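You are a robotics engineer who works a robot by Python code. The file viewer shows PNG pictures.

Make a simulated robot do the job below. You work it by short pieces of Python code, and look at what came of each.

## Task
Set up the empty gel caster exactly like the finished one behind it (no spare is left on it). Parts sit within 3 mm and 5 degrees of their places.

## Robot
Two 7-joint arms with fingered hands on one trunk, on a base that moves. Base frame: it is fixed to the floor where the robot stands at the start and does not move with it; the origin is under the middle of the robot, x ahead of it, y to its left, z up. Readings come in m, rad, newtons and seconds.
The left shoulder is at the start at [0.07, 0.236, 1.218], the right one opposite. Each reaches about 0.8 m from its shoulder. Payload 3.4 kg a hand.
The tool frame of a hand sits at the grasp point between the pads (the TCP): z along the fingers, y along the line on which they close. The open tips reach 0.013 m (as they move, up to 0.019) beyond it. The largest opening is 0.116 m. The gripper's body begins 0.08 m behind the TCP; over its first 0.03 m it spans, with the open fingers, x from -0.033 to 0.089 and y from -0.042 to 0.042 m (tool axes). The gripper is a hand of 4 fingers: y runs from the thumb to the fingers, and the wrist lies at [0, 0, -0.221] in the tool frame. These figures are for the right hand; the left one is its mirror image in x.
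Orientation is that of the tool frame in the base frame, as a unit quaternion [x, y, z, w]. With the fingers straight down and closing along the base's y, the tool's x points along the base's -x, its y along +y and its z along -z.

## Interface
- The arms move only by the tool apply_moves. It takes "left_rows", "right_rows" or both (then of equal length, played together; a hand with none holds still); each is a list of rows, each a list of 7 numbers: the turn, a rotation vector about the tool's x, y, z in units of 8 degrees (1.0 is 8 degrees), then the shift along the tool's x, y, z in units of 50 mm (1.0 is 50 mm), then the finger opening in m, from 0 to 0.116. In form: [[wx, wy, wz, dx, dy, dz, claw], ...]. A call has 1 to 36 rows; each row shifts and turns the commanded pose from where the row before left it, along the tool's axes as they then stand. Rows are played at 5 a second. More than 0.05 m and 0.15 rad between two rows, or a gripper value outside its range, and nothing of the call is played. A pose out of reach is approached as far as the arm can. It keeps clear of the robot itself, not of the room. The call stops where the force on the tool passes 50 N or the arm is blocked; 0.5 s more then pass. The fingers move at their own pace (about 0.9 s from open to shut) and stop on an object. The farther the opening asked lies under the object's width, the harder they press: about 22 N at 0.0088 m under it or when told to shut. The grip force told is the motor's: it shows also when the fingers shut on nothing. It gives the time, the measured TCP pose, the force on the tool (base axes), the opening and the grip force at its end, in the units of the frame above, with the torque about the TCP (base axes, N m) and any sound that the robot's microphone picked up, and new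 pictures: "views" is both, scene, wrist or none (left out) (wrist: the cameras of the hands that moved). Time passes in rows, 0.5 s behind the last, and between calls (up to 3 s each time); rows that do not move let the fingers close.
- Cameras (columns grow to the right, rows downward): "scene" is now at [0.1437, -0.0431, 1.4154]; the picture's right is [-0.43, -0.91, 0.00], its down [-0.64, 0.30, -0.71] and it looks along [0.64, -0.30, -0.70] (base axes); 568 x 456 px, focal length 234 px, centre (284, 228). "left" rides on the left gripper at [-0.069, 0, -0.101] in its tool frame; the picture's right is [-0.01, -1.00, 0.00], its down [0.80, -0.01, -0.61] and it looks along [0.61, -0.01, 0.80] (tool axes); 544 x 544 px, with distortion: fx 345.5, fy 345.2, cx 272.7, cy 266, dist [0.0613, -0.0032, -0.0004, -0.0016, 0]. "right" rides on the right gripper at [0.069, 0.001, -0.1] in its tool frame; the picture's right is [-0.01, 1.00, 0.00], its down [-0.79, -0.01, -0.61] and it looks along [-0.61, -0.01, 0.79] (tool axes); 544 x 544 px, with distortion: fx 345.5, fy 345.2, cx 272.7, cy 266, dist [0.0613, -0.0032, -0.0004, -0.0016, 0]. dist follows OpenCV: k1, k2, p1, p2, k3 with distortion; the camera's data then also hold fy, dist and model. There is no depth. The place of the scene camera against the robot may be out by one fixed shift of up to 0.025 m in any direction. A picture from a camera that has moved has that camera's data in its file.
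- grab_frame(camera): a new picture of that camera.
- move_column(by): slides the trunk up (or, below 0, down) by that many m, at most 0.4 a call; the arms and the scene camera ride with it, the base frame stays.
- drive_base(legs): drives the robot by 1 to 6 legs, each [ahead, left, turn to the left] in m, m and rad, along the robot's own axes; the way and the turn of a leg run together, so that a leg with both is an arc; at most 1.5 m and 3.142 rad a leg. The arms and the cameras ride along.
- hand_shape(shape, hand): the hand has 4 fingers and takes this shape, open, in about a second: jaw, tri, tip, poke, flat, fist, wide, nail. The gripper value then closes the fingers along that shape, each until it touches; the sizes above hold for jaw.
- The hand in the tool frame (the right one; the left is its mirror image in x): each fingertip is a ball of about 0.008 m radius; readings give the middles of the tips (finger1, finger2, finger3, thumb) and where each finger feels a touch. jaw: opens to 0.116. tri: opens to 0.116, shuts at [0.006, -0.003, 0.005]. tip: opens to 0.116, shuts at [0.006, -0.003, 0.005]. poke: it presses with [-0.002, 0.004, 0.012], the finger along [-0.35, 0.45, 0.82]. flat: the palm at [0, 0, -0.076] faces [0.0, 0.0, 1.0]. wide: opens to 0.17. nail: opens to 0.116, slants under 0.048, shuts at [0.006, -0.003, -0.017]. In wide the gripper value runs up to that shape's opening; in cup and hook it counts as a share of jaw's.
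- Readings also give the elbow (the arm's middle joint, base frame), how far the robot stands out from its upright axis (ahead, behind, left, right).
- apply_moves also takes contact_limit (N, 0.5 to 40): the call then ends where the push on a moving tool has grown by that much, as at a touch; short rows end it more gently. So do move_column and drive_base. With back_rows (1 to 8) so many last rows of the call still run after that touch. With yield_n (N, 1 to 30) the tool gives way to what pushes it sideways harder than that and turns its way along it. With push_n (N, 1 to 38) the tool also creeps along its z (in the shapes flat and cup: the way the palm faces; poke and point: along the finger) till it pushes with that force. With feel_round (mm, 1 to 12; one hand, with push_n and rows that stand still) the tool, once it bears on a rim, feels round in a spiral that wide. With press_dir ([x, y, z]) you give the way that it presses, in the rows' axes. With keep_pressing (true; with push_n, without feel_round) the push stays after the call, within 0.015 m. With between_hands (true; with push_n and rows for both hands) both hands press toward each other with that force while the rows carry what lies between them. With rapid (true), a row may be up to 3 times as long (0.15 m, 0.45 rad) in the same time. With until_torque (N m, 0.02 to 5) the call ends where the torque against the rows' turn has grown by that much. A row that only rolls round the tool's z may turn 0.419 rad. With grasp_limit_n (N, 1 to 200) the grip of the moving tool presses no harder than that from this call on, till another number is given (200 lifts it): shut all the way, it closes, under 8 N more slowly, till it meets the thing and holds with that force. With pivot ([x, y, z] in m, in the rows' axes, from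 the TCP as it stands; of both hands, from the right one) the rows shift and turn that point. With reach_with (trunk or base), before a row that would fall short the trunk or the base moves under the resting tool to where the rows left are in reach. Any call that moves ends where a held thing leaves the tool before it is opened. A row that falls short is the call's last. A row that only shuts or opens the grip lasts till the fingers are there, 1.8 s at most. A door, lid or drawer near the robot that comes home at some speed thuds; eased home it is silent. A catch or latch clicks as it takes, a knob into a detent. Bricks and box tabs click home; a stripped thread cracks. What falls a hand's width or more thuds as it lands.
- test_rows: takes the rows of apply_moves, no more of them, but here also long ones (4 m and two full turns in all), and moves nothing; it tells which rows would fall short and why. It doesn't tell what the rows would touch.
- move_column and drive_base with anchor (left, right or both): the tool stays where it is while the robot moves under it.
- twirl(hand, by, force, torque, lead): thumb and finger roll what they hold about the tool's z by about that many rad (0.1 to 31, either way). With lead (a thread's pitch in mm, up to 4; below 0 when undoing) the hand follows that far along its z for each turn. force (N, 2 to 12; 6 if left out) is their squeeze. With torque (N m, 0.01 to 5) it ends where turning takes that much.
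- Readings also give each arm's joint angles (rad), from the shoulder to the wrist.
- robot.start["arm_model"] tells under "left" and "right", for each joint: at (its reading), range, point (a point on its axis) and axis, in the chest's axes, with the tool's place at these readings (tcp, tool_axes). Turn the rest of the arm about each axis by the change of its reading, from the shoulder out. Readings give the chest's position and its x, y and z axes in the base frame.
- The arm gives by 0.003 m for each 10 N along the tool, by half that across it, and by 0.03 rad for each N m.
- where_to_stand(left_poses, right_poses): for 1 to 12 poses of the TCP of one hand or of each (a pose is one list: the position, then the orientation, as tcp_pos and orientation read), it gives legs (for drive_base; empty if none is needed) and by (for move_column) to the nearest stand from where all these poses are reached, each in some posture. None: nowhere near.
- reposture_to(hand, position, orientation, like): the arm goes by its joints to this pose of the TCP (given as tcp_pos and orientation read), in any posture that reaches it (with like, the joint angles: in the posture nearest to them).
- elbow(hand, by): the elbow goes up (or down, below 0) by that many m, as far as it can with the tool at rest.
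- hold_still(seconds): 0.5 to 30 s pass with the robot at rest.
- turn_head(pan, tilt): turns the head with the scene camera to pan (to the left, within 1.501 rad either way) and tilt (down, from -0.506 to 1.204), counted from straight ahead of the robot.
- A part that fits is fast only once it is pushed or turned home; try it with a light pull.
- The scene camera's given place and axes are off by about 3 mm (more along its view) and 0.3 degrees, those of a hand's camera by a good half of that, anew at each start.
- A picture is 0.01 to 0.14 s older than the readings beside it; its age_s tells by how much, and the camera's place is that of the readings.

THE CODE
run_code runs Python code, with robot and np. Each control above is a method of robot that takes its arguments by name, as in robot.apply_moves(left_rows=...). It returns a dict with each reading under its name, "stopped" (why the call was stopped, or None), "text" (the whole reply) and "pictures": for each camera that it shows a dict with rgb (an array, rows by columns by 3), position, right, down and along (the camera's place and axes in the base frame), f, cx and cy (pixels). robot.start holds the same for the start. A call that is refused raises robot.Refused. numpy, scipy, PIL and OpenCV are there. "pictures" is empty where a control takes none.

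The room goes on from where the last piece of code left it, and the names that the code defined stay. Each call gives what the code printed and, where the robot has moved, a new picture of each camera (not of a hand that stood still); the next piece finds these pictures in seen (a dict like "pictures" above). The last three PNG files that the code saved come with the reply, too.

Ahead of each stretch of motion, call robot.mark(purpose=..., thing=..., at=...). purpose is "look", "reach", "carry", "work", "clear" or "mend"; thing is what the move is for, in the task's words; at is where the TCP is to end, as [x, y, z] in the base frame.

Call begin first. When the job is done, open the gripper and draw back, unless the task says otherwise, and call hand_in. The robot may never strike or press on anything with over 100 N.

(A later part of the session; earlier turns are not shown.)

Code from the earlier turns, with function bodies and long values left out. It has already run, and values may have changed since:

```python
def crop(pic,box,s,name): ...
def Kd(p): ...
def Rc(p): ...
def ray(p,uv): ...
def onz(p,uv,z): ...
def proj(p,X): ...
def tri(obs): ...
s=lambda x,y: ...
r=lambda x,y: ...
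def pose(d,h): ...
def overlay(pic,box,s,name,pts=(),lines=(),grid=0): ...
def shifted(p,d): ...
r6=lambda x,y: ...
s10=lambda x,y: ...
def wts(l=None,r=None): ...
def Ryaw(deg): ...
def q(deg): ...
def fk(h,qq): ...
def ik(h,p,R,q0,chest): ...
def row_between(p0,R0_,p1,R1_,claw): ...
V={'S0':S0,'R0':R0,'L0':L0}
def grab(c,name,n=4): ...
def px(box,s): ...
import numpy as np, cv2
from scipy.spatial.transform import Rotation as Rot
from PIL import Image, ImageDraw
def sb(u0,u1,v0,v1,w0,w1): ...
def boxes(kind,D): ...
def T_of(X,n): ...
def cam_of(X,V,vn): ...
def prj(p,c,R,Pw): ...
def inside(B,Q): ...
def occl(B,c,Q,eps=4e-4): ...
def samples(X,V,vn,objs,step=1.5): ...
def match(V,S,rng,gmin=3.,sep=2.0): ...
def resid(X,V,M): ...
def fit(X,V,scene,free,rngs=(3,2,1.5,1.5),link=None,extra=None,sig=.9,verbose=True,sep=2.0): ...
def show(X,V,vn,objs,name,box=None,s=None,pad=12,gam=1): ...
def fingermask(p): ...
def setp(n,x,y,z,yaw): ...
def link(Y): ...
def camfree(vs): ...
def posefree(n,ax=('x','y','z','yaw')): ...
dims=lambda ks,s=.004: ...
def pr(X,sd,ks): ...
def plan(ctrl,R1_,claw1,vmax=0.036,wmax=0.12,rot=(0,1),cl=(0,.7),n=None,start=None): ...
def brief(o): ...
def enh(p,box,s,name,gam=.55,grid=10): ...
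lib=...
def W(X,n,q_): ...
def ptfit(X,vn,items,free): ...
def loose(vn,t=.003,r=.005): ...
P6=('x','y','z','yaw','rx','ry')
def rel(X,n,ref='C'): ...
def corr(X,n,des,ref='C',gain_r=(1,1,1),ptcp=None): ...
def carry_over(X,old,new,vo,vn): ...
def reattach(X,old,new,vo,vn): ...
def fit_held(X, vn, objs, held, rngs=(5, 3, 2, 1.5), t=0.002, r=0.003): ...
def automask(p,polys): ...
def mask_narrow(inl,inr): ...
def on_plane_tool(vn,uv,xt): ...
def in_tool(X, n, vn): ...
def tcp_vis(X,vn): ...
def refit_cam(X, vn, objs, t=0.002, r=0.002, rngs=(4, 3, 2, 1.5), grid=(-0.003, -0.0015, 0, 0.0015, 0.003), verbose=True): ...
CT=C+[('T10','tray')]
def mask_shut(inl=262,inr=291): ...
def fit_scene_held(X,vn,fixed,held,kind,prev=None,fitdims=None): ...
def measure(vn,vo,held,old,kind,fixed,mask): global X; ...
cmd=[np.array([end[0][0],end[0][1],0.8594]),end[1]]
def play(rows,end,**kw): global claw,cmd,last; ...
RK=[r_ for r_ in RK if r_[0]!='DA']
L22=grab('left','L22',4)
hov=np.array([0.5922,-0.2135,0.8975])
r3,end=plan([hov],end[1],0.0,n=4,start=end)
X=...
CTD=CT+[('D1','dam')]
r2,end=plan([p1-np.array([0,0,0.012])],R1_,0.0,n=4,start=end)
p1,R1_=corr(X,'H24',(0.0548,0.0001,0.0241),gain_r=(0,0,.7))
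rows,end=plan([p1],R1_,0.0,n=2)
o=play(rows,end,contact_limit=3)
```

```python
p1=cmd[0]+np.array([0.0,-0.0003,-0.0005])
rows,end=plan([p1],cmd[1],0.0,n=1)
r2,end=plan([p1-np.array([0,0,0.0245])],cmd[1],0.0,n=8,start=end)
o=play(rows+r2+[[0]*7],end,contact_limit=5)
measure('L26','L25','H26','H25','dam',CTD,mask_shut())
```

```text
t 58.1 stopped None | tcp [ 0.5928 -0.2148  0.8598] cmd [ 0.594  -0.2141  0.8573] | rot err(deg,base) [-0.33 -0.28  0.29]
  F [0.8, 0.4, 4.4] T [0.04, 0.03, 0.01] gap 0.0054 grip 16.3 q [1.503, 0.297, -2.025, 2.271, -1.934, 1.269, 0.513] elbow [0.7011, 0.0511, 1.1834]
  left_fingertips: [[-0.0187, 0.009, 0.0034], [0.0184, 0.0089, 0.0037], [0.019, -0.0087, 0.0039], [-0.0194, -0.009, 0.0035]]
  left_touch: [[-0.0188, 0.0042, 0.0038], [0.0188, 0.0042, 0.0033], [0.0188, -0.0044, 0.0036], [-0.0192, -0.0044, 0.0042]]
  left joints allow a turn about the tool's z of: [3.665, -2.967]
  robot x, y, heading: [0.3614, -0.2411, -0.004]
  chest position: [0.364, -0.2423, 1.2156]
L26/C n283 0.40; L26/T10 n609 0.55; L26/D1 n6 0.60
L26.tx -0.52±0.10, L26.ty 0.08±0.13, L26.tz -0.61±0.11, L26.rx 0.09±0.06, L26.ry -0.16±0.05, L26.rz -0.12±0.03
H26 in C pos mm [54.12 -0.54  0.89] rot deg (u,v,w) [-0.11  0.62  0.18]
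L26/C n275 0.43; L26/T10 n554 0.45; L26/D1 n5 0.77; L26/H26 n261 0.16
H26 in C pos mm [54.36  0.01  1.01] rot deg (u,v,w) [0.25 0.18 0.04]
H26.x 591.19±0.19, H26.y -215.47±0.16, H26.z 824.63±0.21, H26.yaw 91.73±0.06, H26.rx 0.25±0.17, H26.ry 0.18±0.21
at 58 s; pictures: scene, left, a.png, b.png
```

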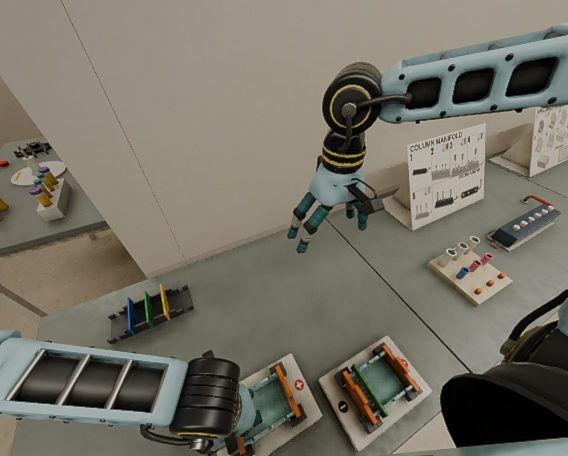

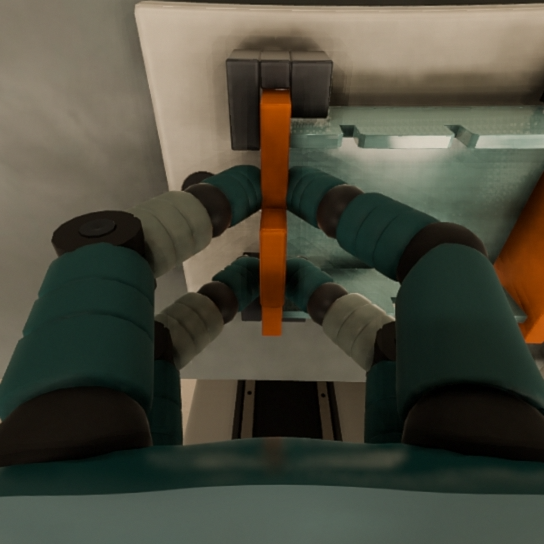

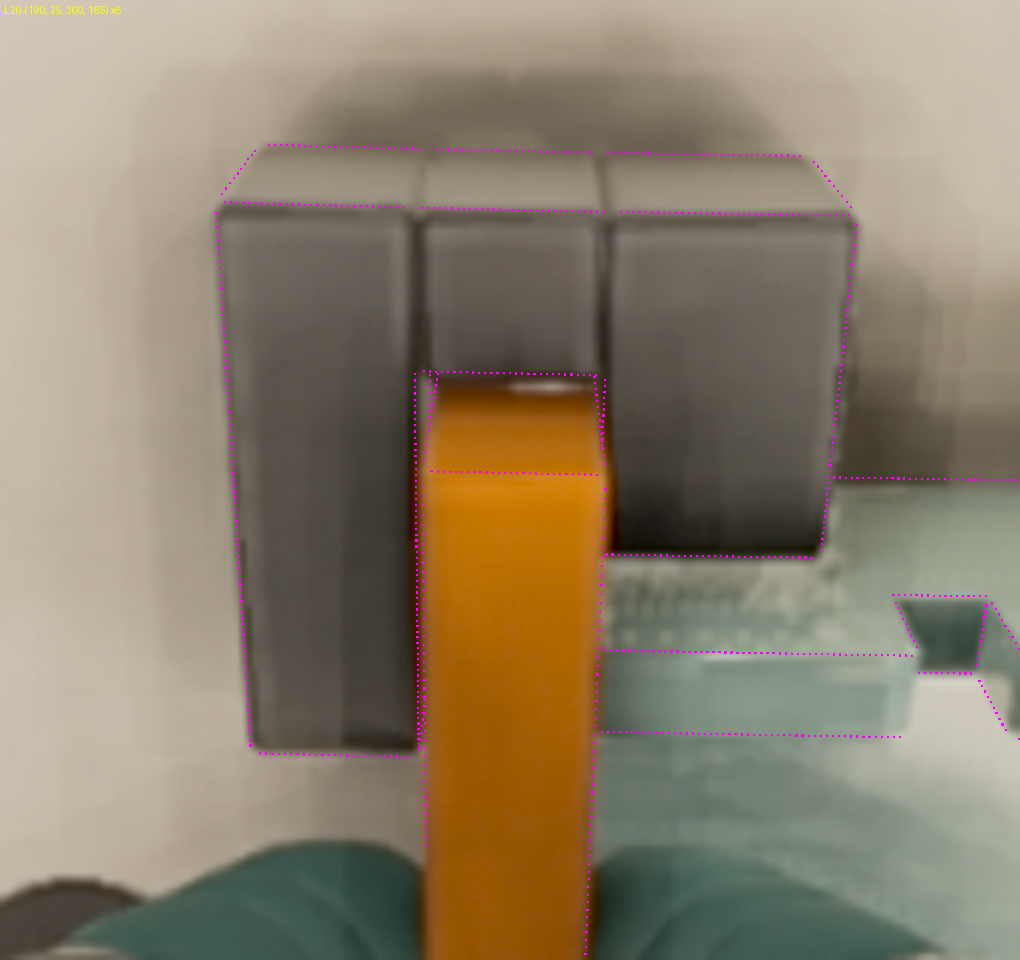

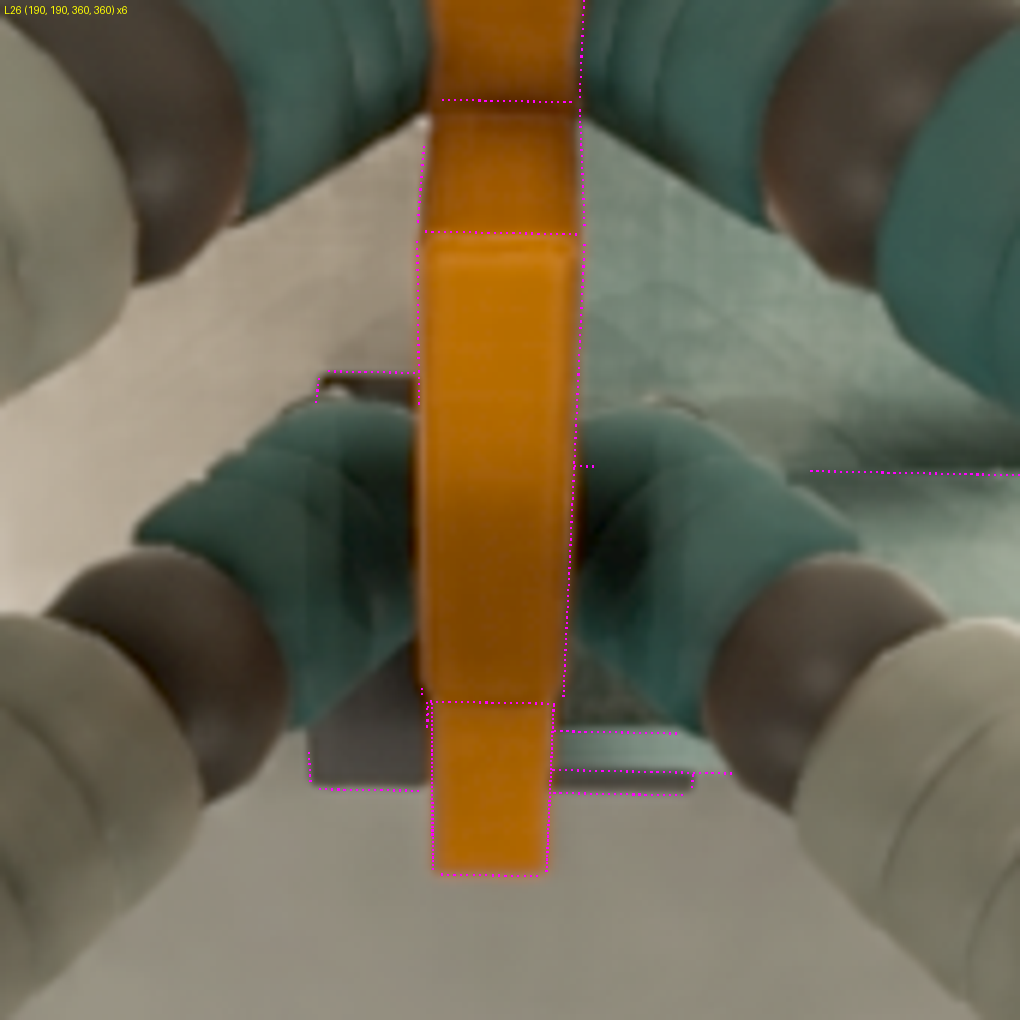

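```python
def rectify(X,vn,n,uoff,name,vr=(-.055,.055),wr=(-.015,.036),s=12000,gam=.55):
    t,R=T_of(X,n);c,Rc_=cam_of(X,V,vn);p=V[vn]
    vs=np.arange(vr[0],vr[1],1/s);ws=np.arange(wr[1],wr[0],-1/s);VV,WW=np.meshgrid(vs,ws)
    Q=np.c_[np.full(VV.size,uoff),VV.ravel(),WW.ravel()];uv=prj(p,c,Rc_,Q@R.T+t).astype(np.float32).reshape(*VV.shape,2)
    im=cv2.remap(p.get('f32',p['rgb']).astype(np.float32),uv[...,0],uv[...,1],cv2.INTER_CUBIC);im=Image.fromarray((255*(np.clip(im,0,255)/255)**gam).astype(np.uint8));d=ImageDraw.Draw(im)
    for v in np.arange(-.05,.051,.01): x=(v-vr[0])*s;d.line([x,0,x,10],fill='yellow');d.text((x+2,10),'%d'%round(v*1000),fill='yellow')
    for w in np.arange(-.01,.056,.005): y=(wr[1]-w)*s;d.line([0,y,10,y],fill='yellow');d.text((12,y-5),'%d'%round(w*1000),fill='yellow')
    im.save(name)
rectify(X,'L11','GG',-.0018,'a.png');rectify(X,'L20','GG',.0018,'b.png');rectify(X,'L21','GG',.0018,'c.png')
```

```text
at 58 s; pictures: a.png, b.png, c.png
```

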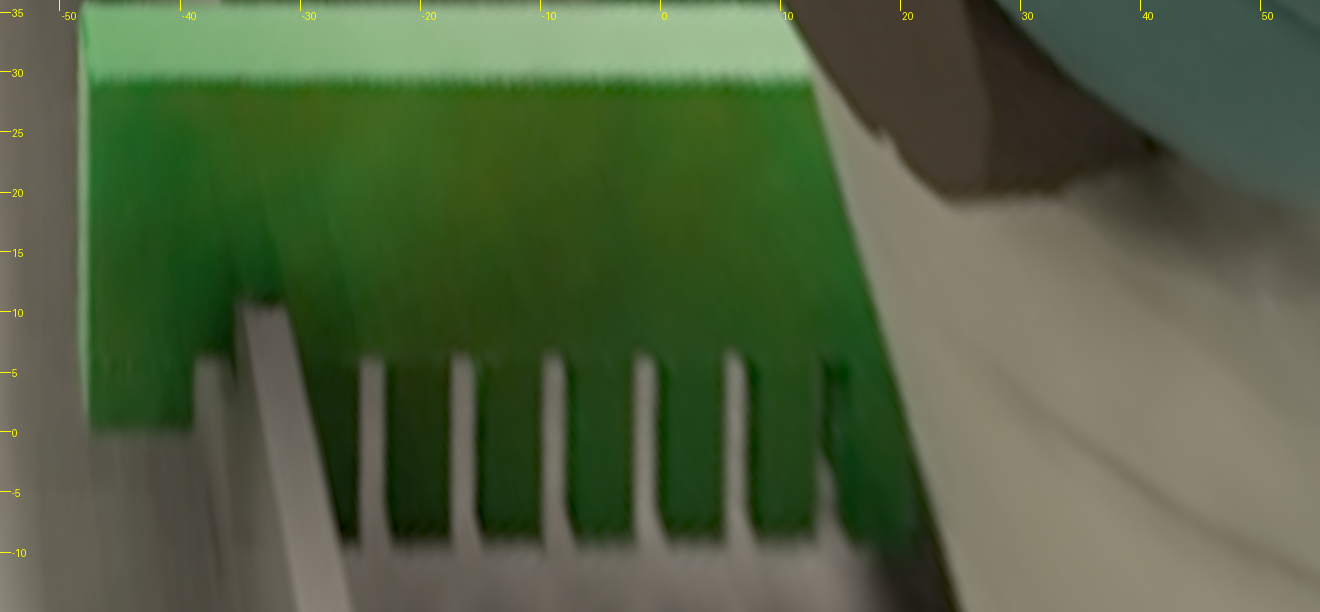

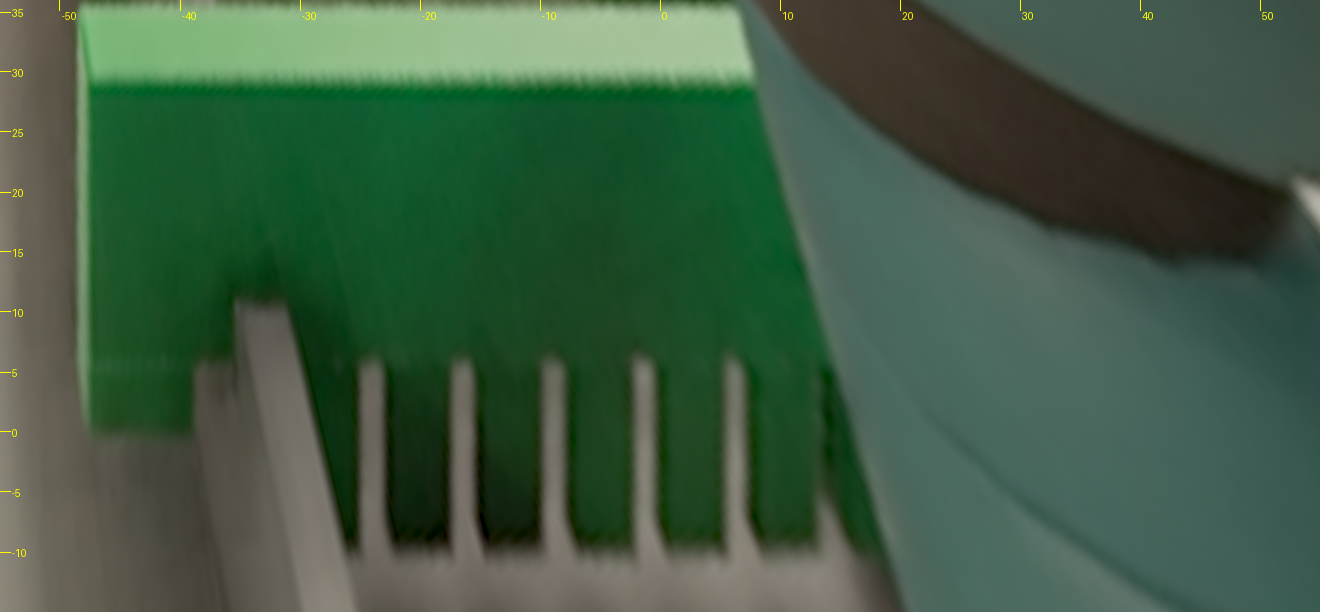

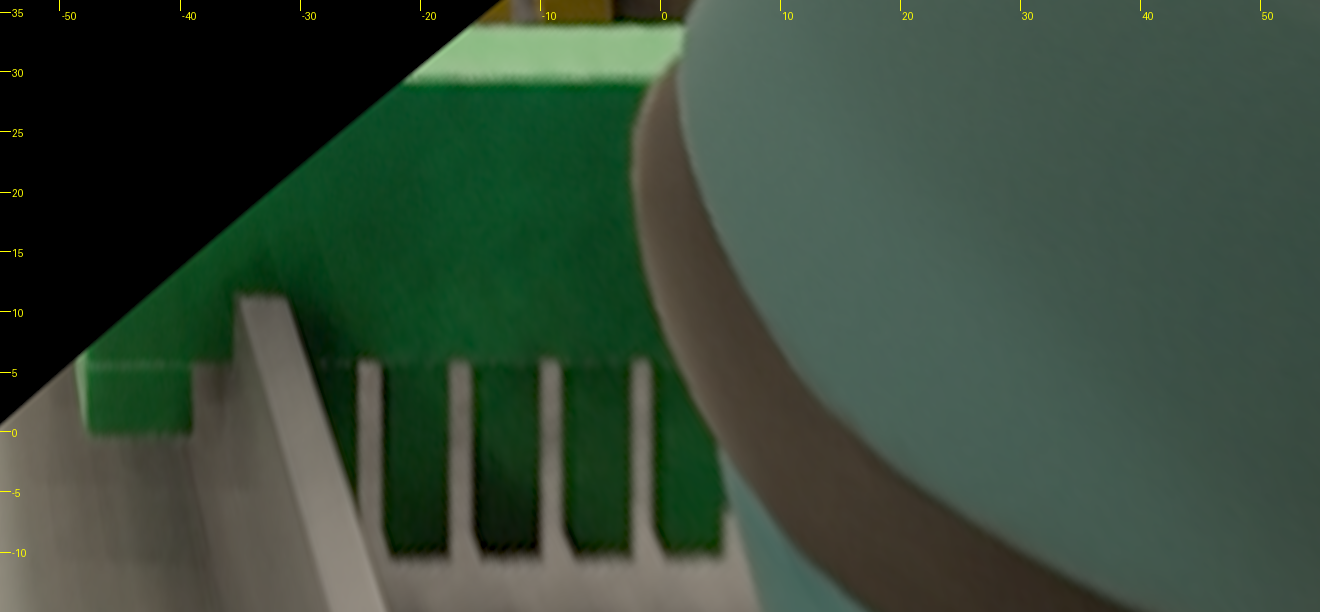

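```python
robot.mark(purpose="clear",thing="second dam",at=[0.593,-0.215,0.90])
p1=cmd[0]+np.array([0,0.0,0.0015])
rows=[row_between(cmd[0],cmd[1],p1,cmd[1],0.018),[0,0,0,0,0,0,0.018]];claw=0.018
r2,end=plan([p1+[0,0,0.04]],cmd[1],0.018,n=3,start=(p1,cmd[1]))
o=play(rows+r2,end)
L27=grab('left','L27',8); L27['mask']=mask_narrow(252,297)
goal=W(X,'GG',(0.001,0,X['ch']-0.001)); hov=goal+np.array([0.002,-0.0003,0.03])
robot.mark(purpose="reach",thing="green comb",at=list(map(float,goal)))
rows,end=plan([cmd[0]+[0.02,0.01,0.04],(0.88,-0.085,0.95),hov],Ryaw(2.0),0.014,cl=(.3,.31))
print(len(rows),robot.test_rows(left_rows=rows)['text'])
o=play(rows,end)
L28=grab('left','L28',8); L28['mask']=mask_narrow(256,293)
RK=[r_ for r_ in RK if r_[0]!='DB']
lib=lib.replace("""        B.append(sb(-t,t,-D['cl'],D['cl'],0,D['ch']))""","""        B.append(sb(-t,t,-D['cl'],D['cl'],D.get('cb',.006),D['ch']))
        for b in(1,-1): B.append(sb(-t,t,b*D.get('ce',.039),b*D['cl'],0,D.get('cb',.006)))""")
open('ef.py','w').write(lib); exec(lib)
X=refit_cam(X,'L28',RK)
pv,Rv=tcp_vis(X,'L28');t,R=T_of(X,'GG');print('TCP in comb frame',R.T@(pv-t)*1000,'cmd-vis',(cmd[0]-pv)*1000,np.rad2deg(Rot.from_matrix(Rv@Ryaw(2.0).T).as_rotvec()))
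X.update({'D2.x':X['H26.x'],'D2.y':X['H26.y'],'D2.z':X['C.z']+.001,'D2.yaw':X['C.yaw']})
CTDD=CTD+[('D2','dam')]
X=refit_cam(X,'L27',CTDD)
X,sd=fit(X,V,{'L27':CTDD},{**loose('L27',.002,.002),**posefree('D2',P6),**posefree('T10',('x','y','yaw'))},rngs=(3,2,1.5,1.2));rel(X,'D2');rel(X,'T10')
show(X,V,'L27',CTDD,'a.png',box=(180,0,544,320),gam=.6)
show(X,V,'L28',RK,'b.png',box=(100,20,450,320),gam=.6)
```

```text
t 59.6 stopped None | tcp [ 0.5901 -0.2158  0.8988] cmd [ 0.594  -0.2141  0.8988] | rot err(deg,base) [-0.45 -0.28  0.29]
  F [0.0, 0.1, -0.6] T [0.02, -0.05, 0.02] gap 0.0202 grip 0.2 q [1.569, 0.326, -1.929, 2.339, -1.822, 1.325, 0.513] elbow [0.6975, 0.0526, 1.2057]
  left_fingertips: [[-0.0182, 0.0165, 0.0039], [0.0196, 0.0163, 0.0041], [0.0192, -0.0176, 0.0035], [-0.019, -0.0174, 0.0041]]
  left joints allow a turn about the tool's z of: [3.491, -2.618]
  robot x, y, heading: [0.3614, -0.2411, -0.004]
  chest position: [0.3645, -0.2424, 1.2155]
14 every row is in reach
left fingertips at the last pose, as now bent (base frame): [[0.929, -0.063, 0.873], [0.891, -0.064, 0.873], [0.892, -0.098, 0.873], [0.93, -0.097, 0.873]]
t 63.0 stopped None | tcp [ 0.9108 -0.0817  0.8783] cmd [ 0.9125 -0.0799  0.8776] | rot err(deg,base) [-0.34 -0.24  0.18]
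  F [0.5, 0.1, -0.4] T [0.0, 0.01, -0.04] gap 0.0142 grip 0.0 q [1.506, 0.513, -1.843, 1.292, -1.541, 1.255, -0.752] elbow [0.6814, 0.1036, 1.1911]
  left_fingertips: [[-0.0192, 0.0152, 0.0053], [0.0187, 0.0151, 0.0052], [0.0201, -0.0143, 0.0057], [-0.019, -0.0152, 0.0045]]
  left joints allow a turn about the tool's z of: [2.094, -3.665]
  robot x, y, heading: [0.3614, -0.2411, -0.004]
  chest position: [0.3633, -0.2418, 1.215]
L28/GY n220 0.16; L28/GG n312 0.38; L28/GB n250 0.30
L28.tx -0.77±0.22, L28.ty 0.54±0.20, L28.tz -1.57±0.10, L28.rx -0.00±0.08, L28.ry -0.02±0.09, L28.rz -0.10±0.03
TCP in comb frame [-0.0303 -0.4146 56.9966] cmd-vis [1.5549 0.5774 1.5846] [-0.342  -0.2582 -0.0425]
L27/C n392 0.38; L27/T10 n645 0.39; L27/D1 n42 0.57; L27/D2 n254 0.25
L27.tx -1.20±0.13, L27.ty 0.02±0.14, L27.tz -0.63±0.12, L27.rx 0.10±0.05, L27.ry -0.23±0.05, L27.rz -0.06±0.02
L27/C n365 0.30; L27/T10 n629 0.29; L27/D1 n25 0.36; L27/D2 n248 0.20
D2 in C pos mm [54.21 -0.35  1.55] rot deg (u,v,w) [ 0.08  0.12 -0.02]
T10 in C pos mm [0.21 0.3  0.  ] rot deg (u,v,w) [0.   0.   0.02]
at 63 s; pictures: scene, left, a.png, b.png
```

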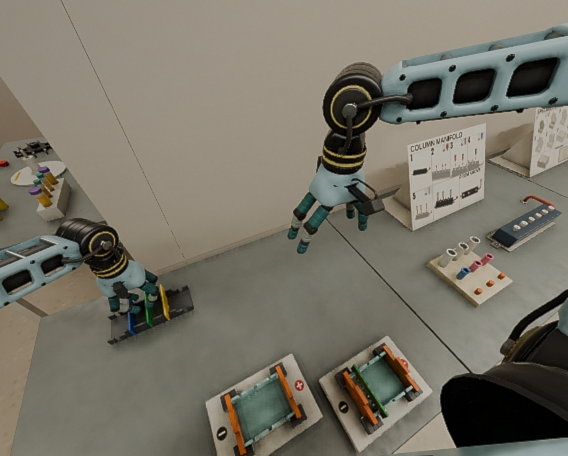

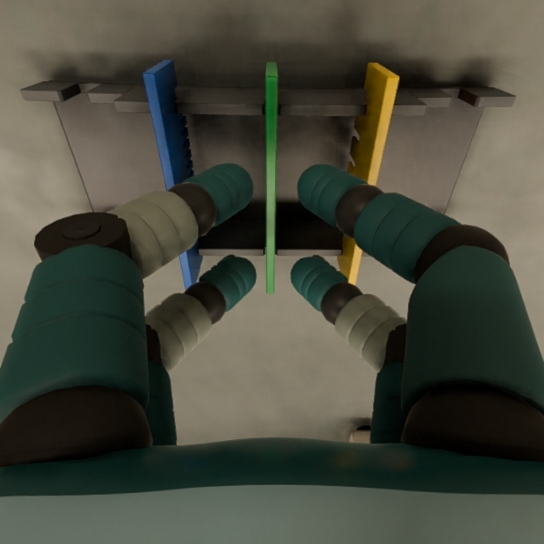

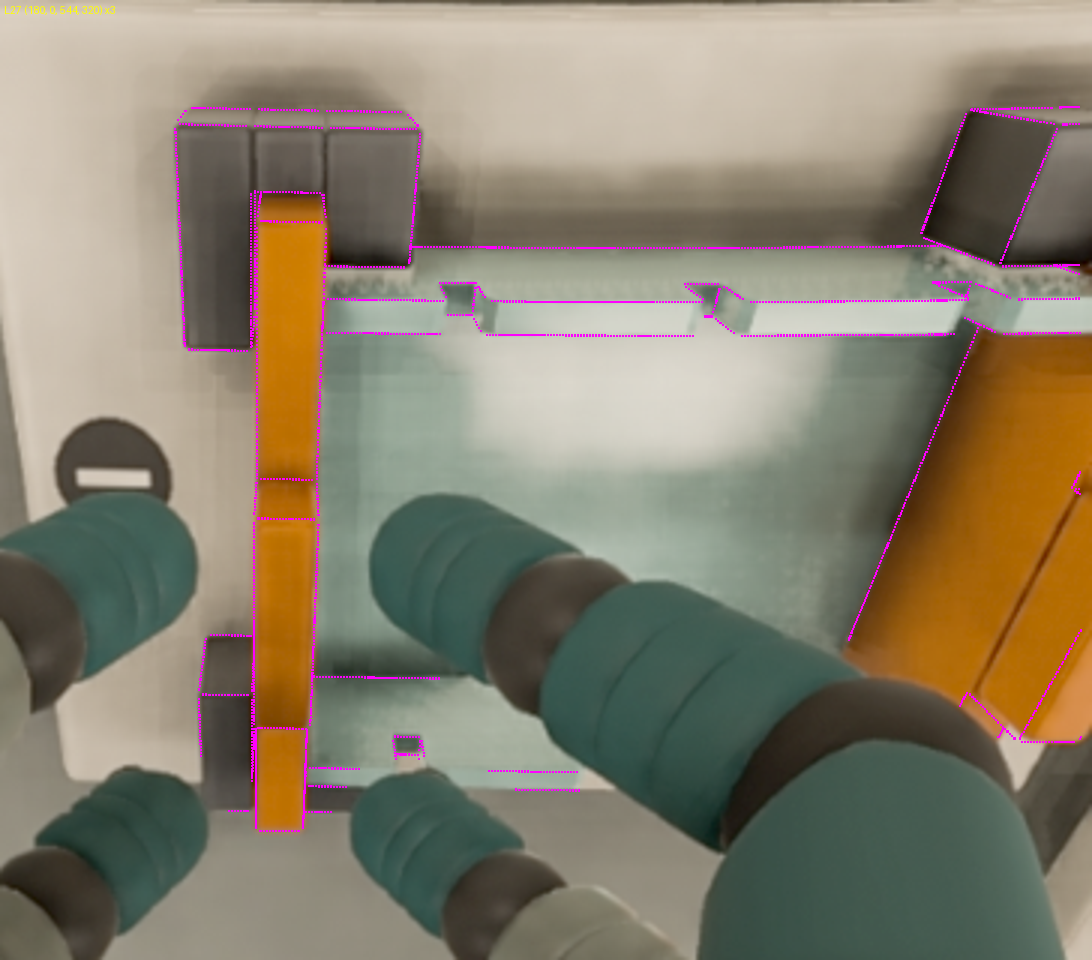

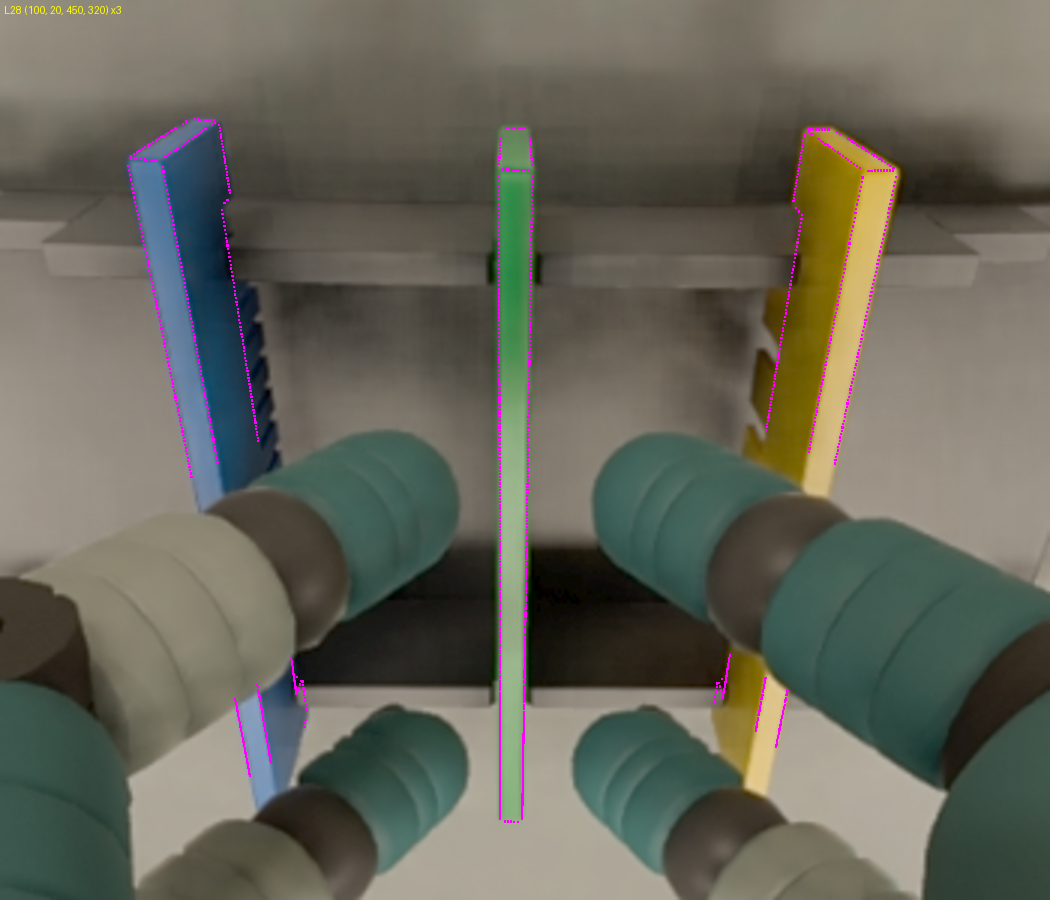

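```python
p1=goal+np.array([0.0016,0.0002,0.0011])
rows,end=plan([p1],Ryaw(2.0),0.014,n=4)
o=play(rows,end,contact_limit=5)
L29=grab('left','L29',6); L29['mask']=mask_narrow(256,293)
X=refit_cam(X,'L29',RK)
pv,Rv=tcp_vis(X,'L29');t,R=T_of(X,'GG');print('TCP in comb frame',R.T@(pv-t)*1000,'cmd-vis',(cmd[0]-pv)*1000,np.rad2deg(Rot.from_matrix(Rv@Ryaw(2.0).T).as_rotvec()))
show(X,V,'L29',RK,'a.png',box=(90,50,460,370),gam=.6)
```

```text
t 64.6 stopped None | tcp [ 0.9109 -0.0814  0.8503] cmd [ 0.9121 -0.0794  0.8487] | rot err(deg,base) [-0.34 -0.24  0.18]
  F [0.2, -0.6, 0.0] T [-0.03, 0.0, 0.02] gap 0.0142 grip 0.0 q [1.459, 0.485, -1.873, 1.237, -1.55, 1.196, -0.77] elbow [0.6811, 0.0963, 1.1814]
  left_fingertips: [[-0.0192, 0.0152, 0.0053], [0.0187, 0.0151, 0.0052], [0.0201, -0.0143, 0.0057], [-0.019, -0.0152, 0.0045]]
  left joints allow a turn about the tool's z of: [2.094, -3.84]
  robot x, y, heading: [0.3614, -0.2411, -0.004]
  chest position: [0.3649, -0.2423, 1.2196]
L29/GY n215 0.24; L29/GG n363 0.45; L29/GB n227 0.40
L29.tx 0.04±0.16, L29.ty 1.19±0.14, L29.tz -0.71±0.08, L29.rx 0.08±0.07, L29.ry -0.02±0.08, L29.rz -0.02±0.03
TCP in comb frame [ 1.1403 -0.7234 29.8212] cmd-vis [ 0.8821  0.0288 -0.1346] [-0.3358 -0.291  -0.0269]
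at 65 s; pictures: scene, left, a.png
```

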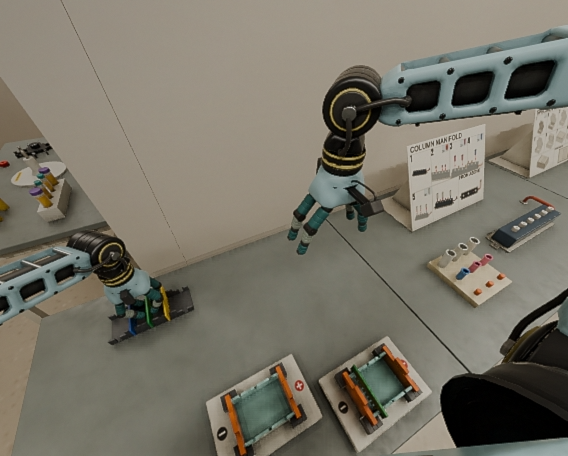

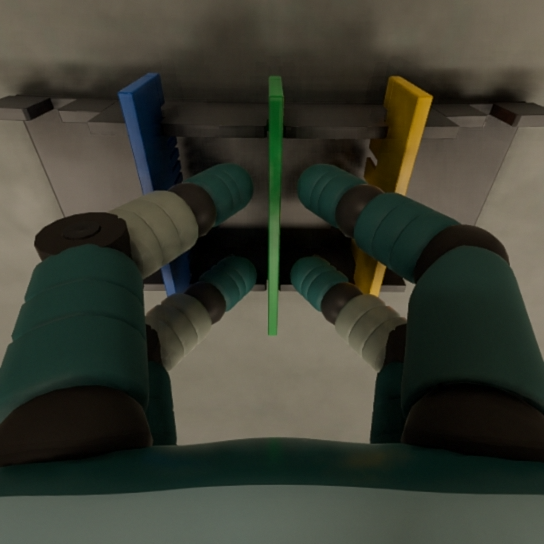

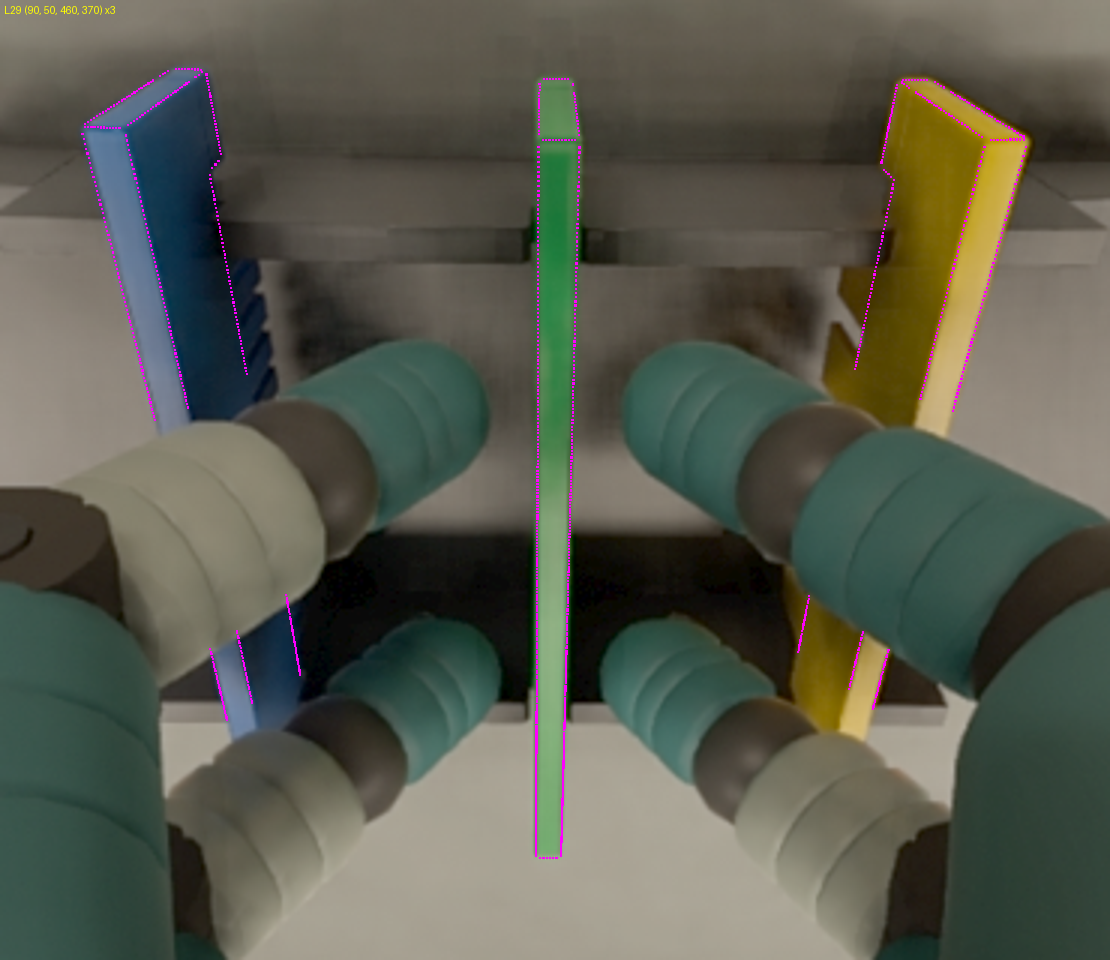

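```python
p1=cmd[0]+np.array([-0.0005,0.0,-0.0015])
rows=[row_between(cmd[0],cmd[1],p1,cmd[1],0.014),[0,0,0,0,0,0,0.0],[0,0,0,0,0,0,0.0]]
o=play(rows,(p1,cmd[1]))
L30=grab('left','L30',6); L30['mask']=mask_shut(267,284)
X=refit_cam(X,'L30',RK)
X.update({'H30.'+a:X.get('GG.'+a,0) for a in P6})
X,sd=fit(X,V,{'L30':[('H30','comb')]},{**{'H30.'+a:(None,.002) for a in 'xyz'},**{'H30.'+a:(None,.02) for a in('yaw','rx','ry')}},rngs=(3,2,1.5))
rel(X,'H30','GG')
pv,Rv=tcp_vis(X,'L30');t,R=T_of(X,'H30');print('TCP in comb frame',R.T@(pv-t)*1000,'cmd-vis',(cmd[0]-pv)*1000)
show(X,V,'L30',[('GY','comb'),('GB','comb'),('H30','comb')],'a.png',box=(90,50,460,370),gam=.6)
```

```text
t 65.8 stopped None | tcp [ 0.9117 -0.0808  0.8483] cmd [ 0.9116 -0.0794  0.8472] | rot err(deg,base) [-0.34 -0.24  0.18]
  F [0.4, -0.1, 0.7] T [0.03, 0.03, 0.02] gap 0.0007 grip 15.9 q [1.456, 0.483, -1.874, 1.234, -1.552, 1.192, -0.77] elbow [0.6841, 0.0984, 1.1818]
  left_mean force: [-0.36, 0.0, 0.11]
  left_fingertips: [[-0.0194, 0.0068, 0.0035], [0.0189, 0.0085, 0.004], [0.0188, -0.0063, 0.0044], [-0.0181, -0.0067, 0.0039]]
  left_touch: [[-0.0182, 0.0028, 0.0041], [0.0191, 0.0025, 0.0039], [0.0182, -0.0016, 0.0038], [-0.0194, -0.0022, 0.0042]]
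  left joints allow a turn about the tool's z of: [2.094, -3.84]
  robot x, y, heading: [0.3614, -0.2411, -0.004]
  chest position: [0.365, -0.2422, 1.2196]
L30/GY n249 0.24; L30/GG n301 0.52; L30/GB n236 0.54
L30.tx -0.88±0.14, L30.ty -1.55±0.15, L30.tz -1.21±0.07, L30.rx 0.12±0.07, L30.ry -0.07±0.07, L30.rz 0.12±0.03
L30/H30 n434 0.42
H30 in GG pos mm [ 0.2  -0.12  0.33] rot deg (u,v,w) [-0.06 -0.06 -0.69]
TCP in comb frame [ 0.907  -0.7148 27.0446] cmd-vis [0.2882 0.1014 0.8124]
at 66 s; pictures: scene, left, a.png
```

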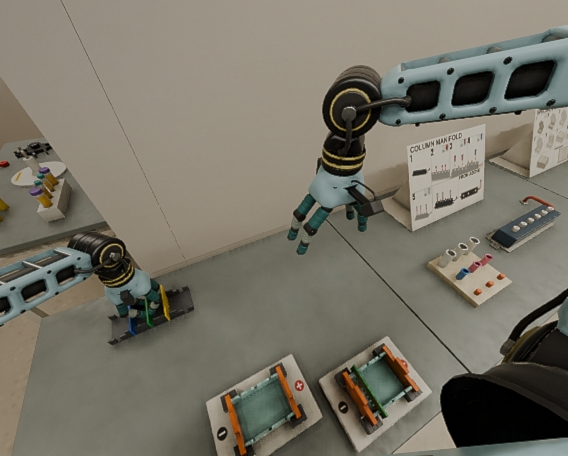

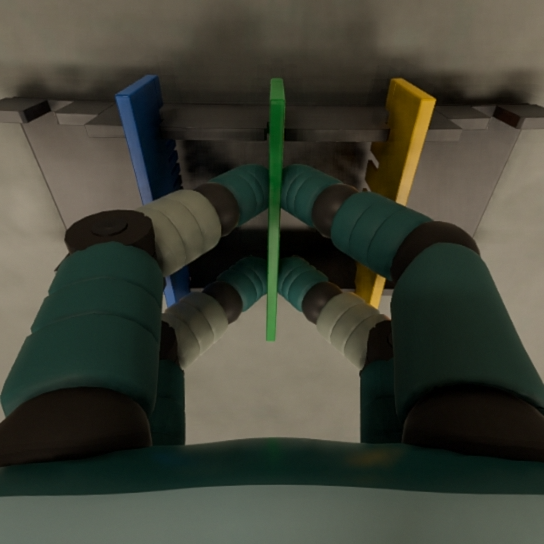

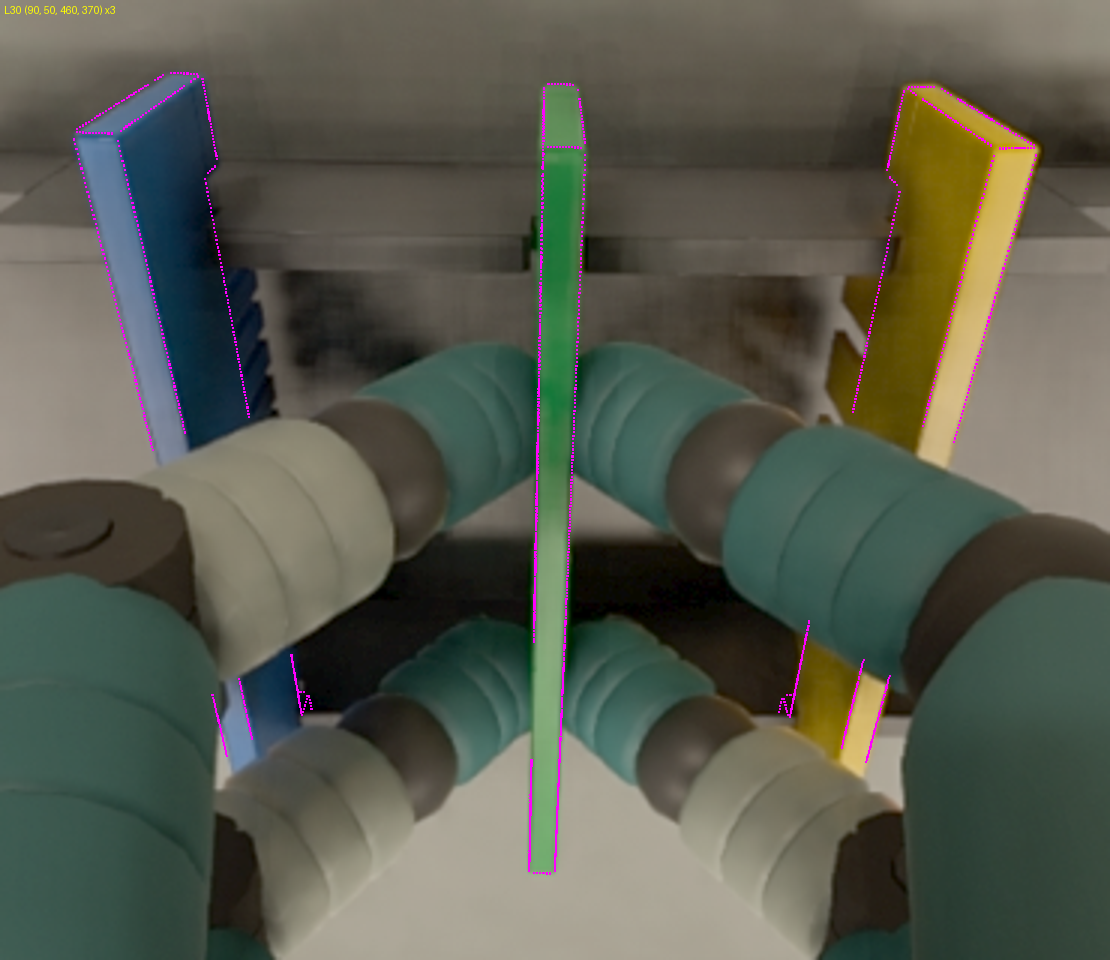

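```python
robot.mark(purpose="carry",thing="green comb",at=[0.592,-0.238,0.872])
hov=np.array([0.5946,-0.2378,0.8905])
Rt=(Rot.from_rotvec(np.deg2rad(4)*np.array([np.cos(np.deg2rad(1.7)),np.sin(np.deg2rad(1.7)),0])).as_matrix())@Ryaw(2.35)
rows,end=plan([cmd[0]+[0,0,0.03]],cmd[1],0.0,n=3)
r2,end=plan([end[0]+[0,0,0.055],(0.70,-0.19,0.95),(hov[0],hov[1],0.965),hov+[0,0,0.02]],Rt,0.0,start=end,rot=(.1,.9))
r3,end=plan([hov],end[1],0.0,n=4,start=end)
print(len(rows+r2+r3),robot.test_rows(left_rows=rows+r2+r3)['text'])
o=play(rows+r2+r3,end)
measure('L31','L30','H31','H30','comb',CTDD,mask_shut(268,283))
show(X,V,'L31',CTDD+[('H31','comb')],'c.png',box=(130,0,544,360),gam=.6)
```

```text
22 every row is in reach
left fingertips at the last pose, as now bent (base frame): [[0.611, -0.23, 0.886], [0.573, -0.231, 0.886], [0.574, -0.246, 0.885], [0.612, -0.244, 0.885]]
t 70.6 stopped None | tcp [ 0.5929 -0.2382  0.8895] cmd [ 0.5946 -0.2378  0.8905] | rot err(deg,base) [-0.1  -0.03 -0.17]
  F [-0.2, 1.0, 0.4] T [0.0, 0.03, -0.04] gap 0.0013 grip 16.3 q [1.566, 0.173, -1.944, 2.208, -1.772, 1.332, 0.532] elbow [0.7053, 0.0125, 1.2085]
  left_fingertips: [[-0.0194, 0.0068, 0.0035], [0.0193, 0.007, 0.0036], [0.0188, -0.0063, 0.0044], [-0.0181, -0.0067, 0.0039]]
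  left_touch: [[-0.0188, 0.0021, 0.0038], [0.019, 0.0021, 0.004], [0.0186, -0.002, 0.0039], [-0.0191, -0.002, 0.0034]]
  left joints allow a turn about the tool's z of: [3.491, -2.793]
  robot x, y, heading: [0.3614, -0.2411, -0.004]
  chest position: [0.3625, -0.2437, 1.218]
L31/C n455 0.38; L31/T10 n724 0.35; L31/D1 n188 0.71; L31/D2 n163 0.19
L31.tx 0.45±0.12, L31.ty -0.47±0.19, L31.tz 0.48±0.08, L31.rx -0.04±0.07, L31.ry -0.30±0.05, L31.rz -0.00±0.02
H31 in C pos mm [33.29  0.49 39.25] rot deg (u,v,w) [ 0.01 -3.72 -0.35]
L31/C n410 0.33; L31/T10 n689 0.32; L31/D1 n137 0.58; L31/D2 n152 0.17; L31/H31 n413 0.25
H31 in C pos mm [33.3   0.35 39.66] rot deg (u,v,w) [-0.06 -3.83 -0.29]
H31.x 591.47±0.17, H31.y -236.53±0.07, H31.z 863.29±0.37, H31.yaw 91.40±0.04, H31.rx -0.05±0.22, H31.ry -3.83±0.14
at 71 s; pictures: scene, left, a.png, b.png, c.png
```

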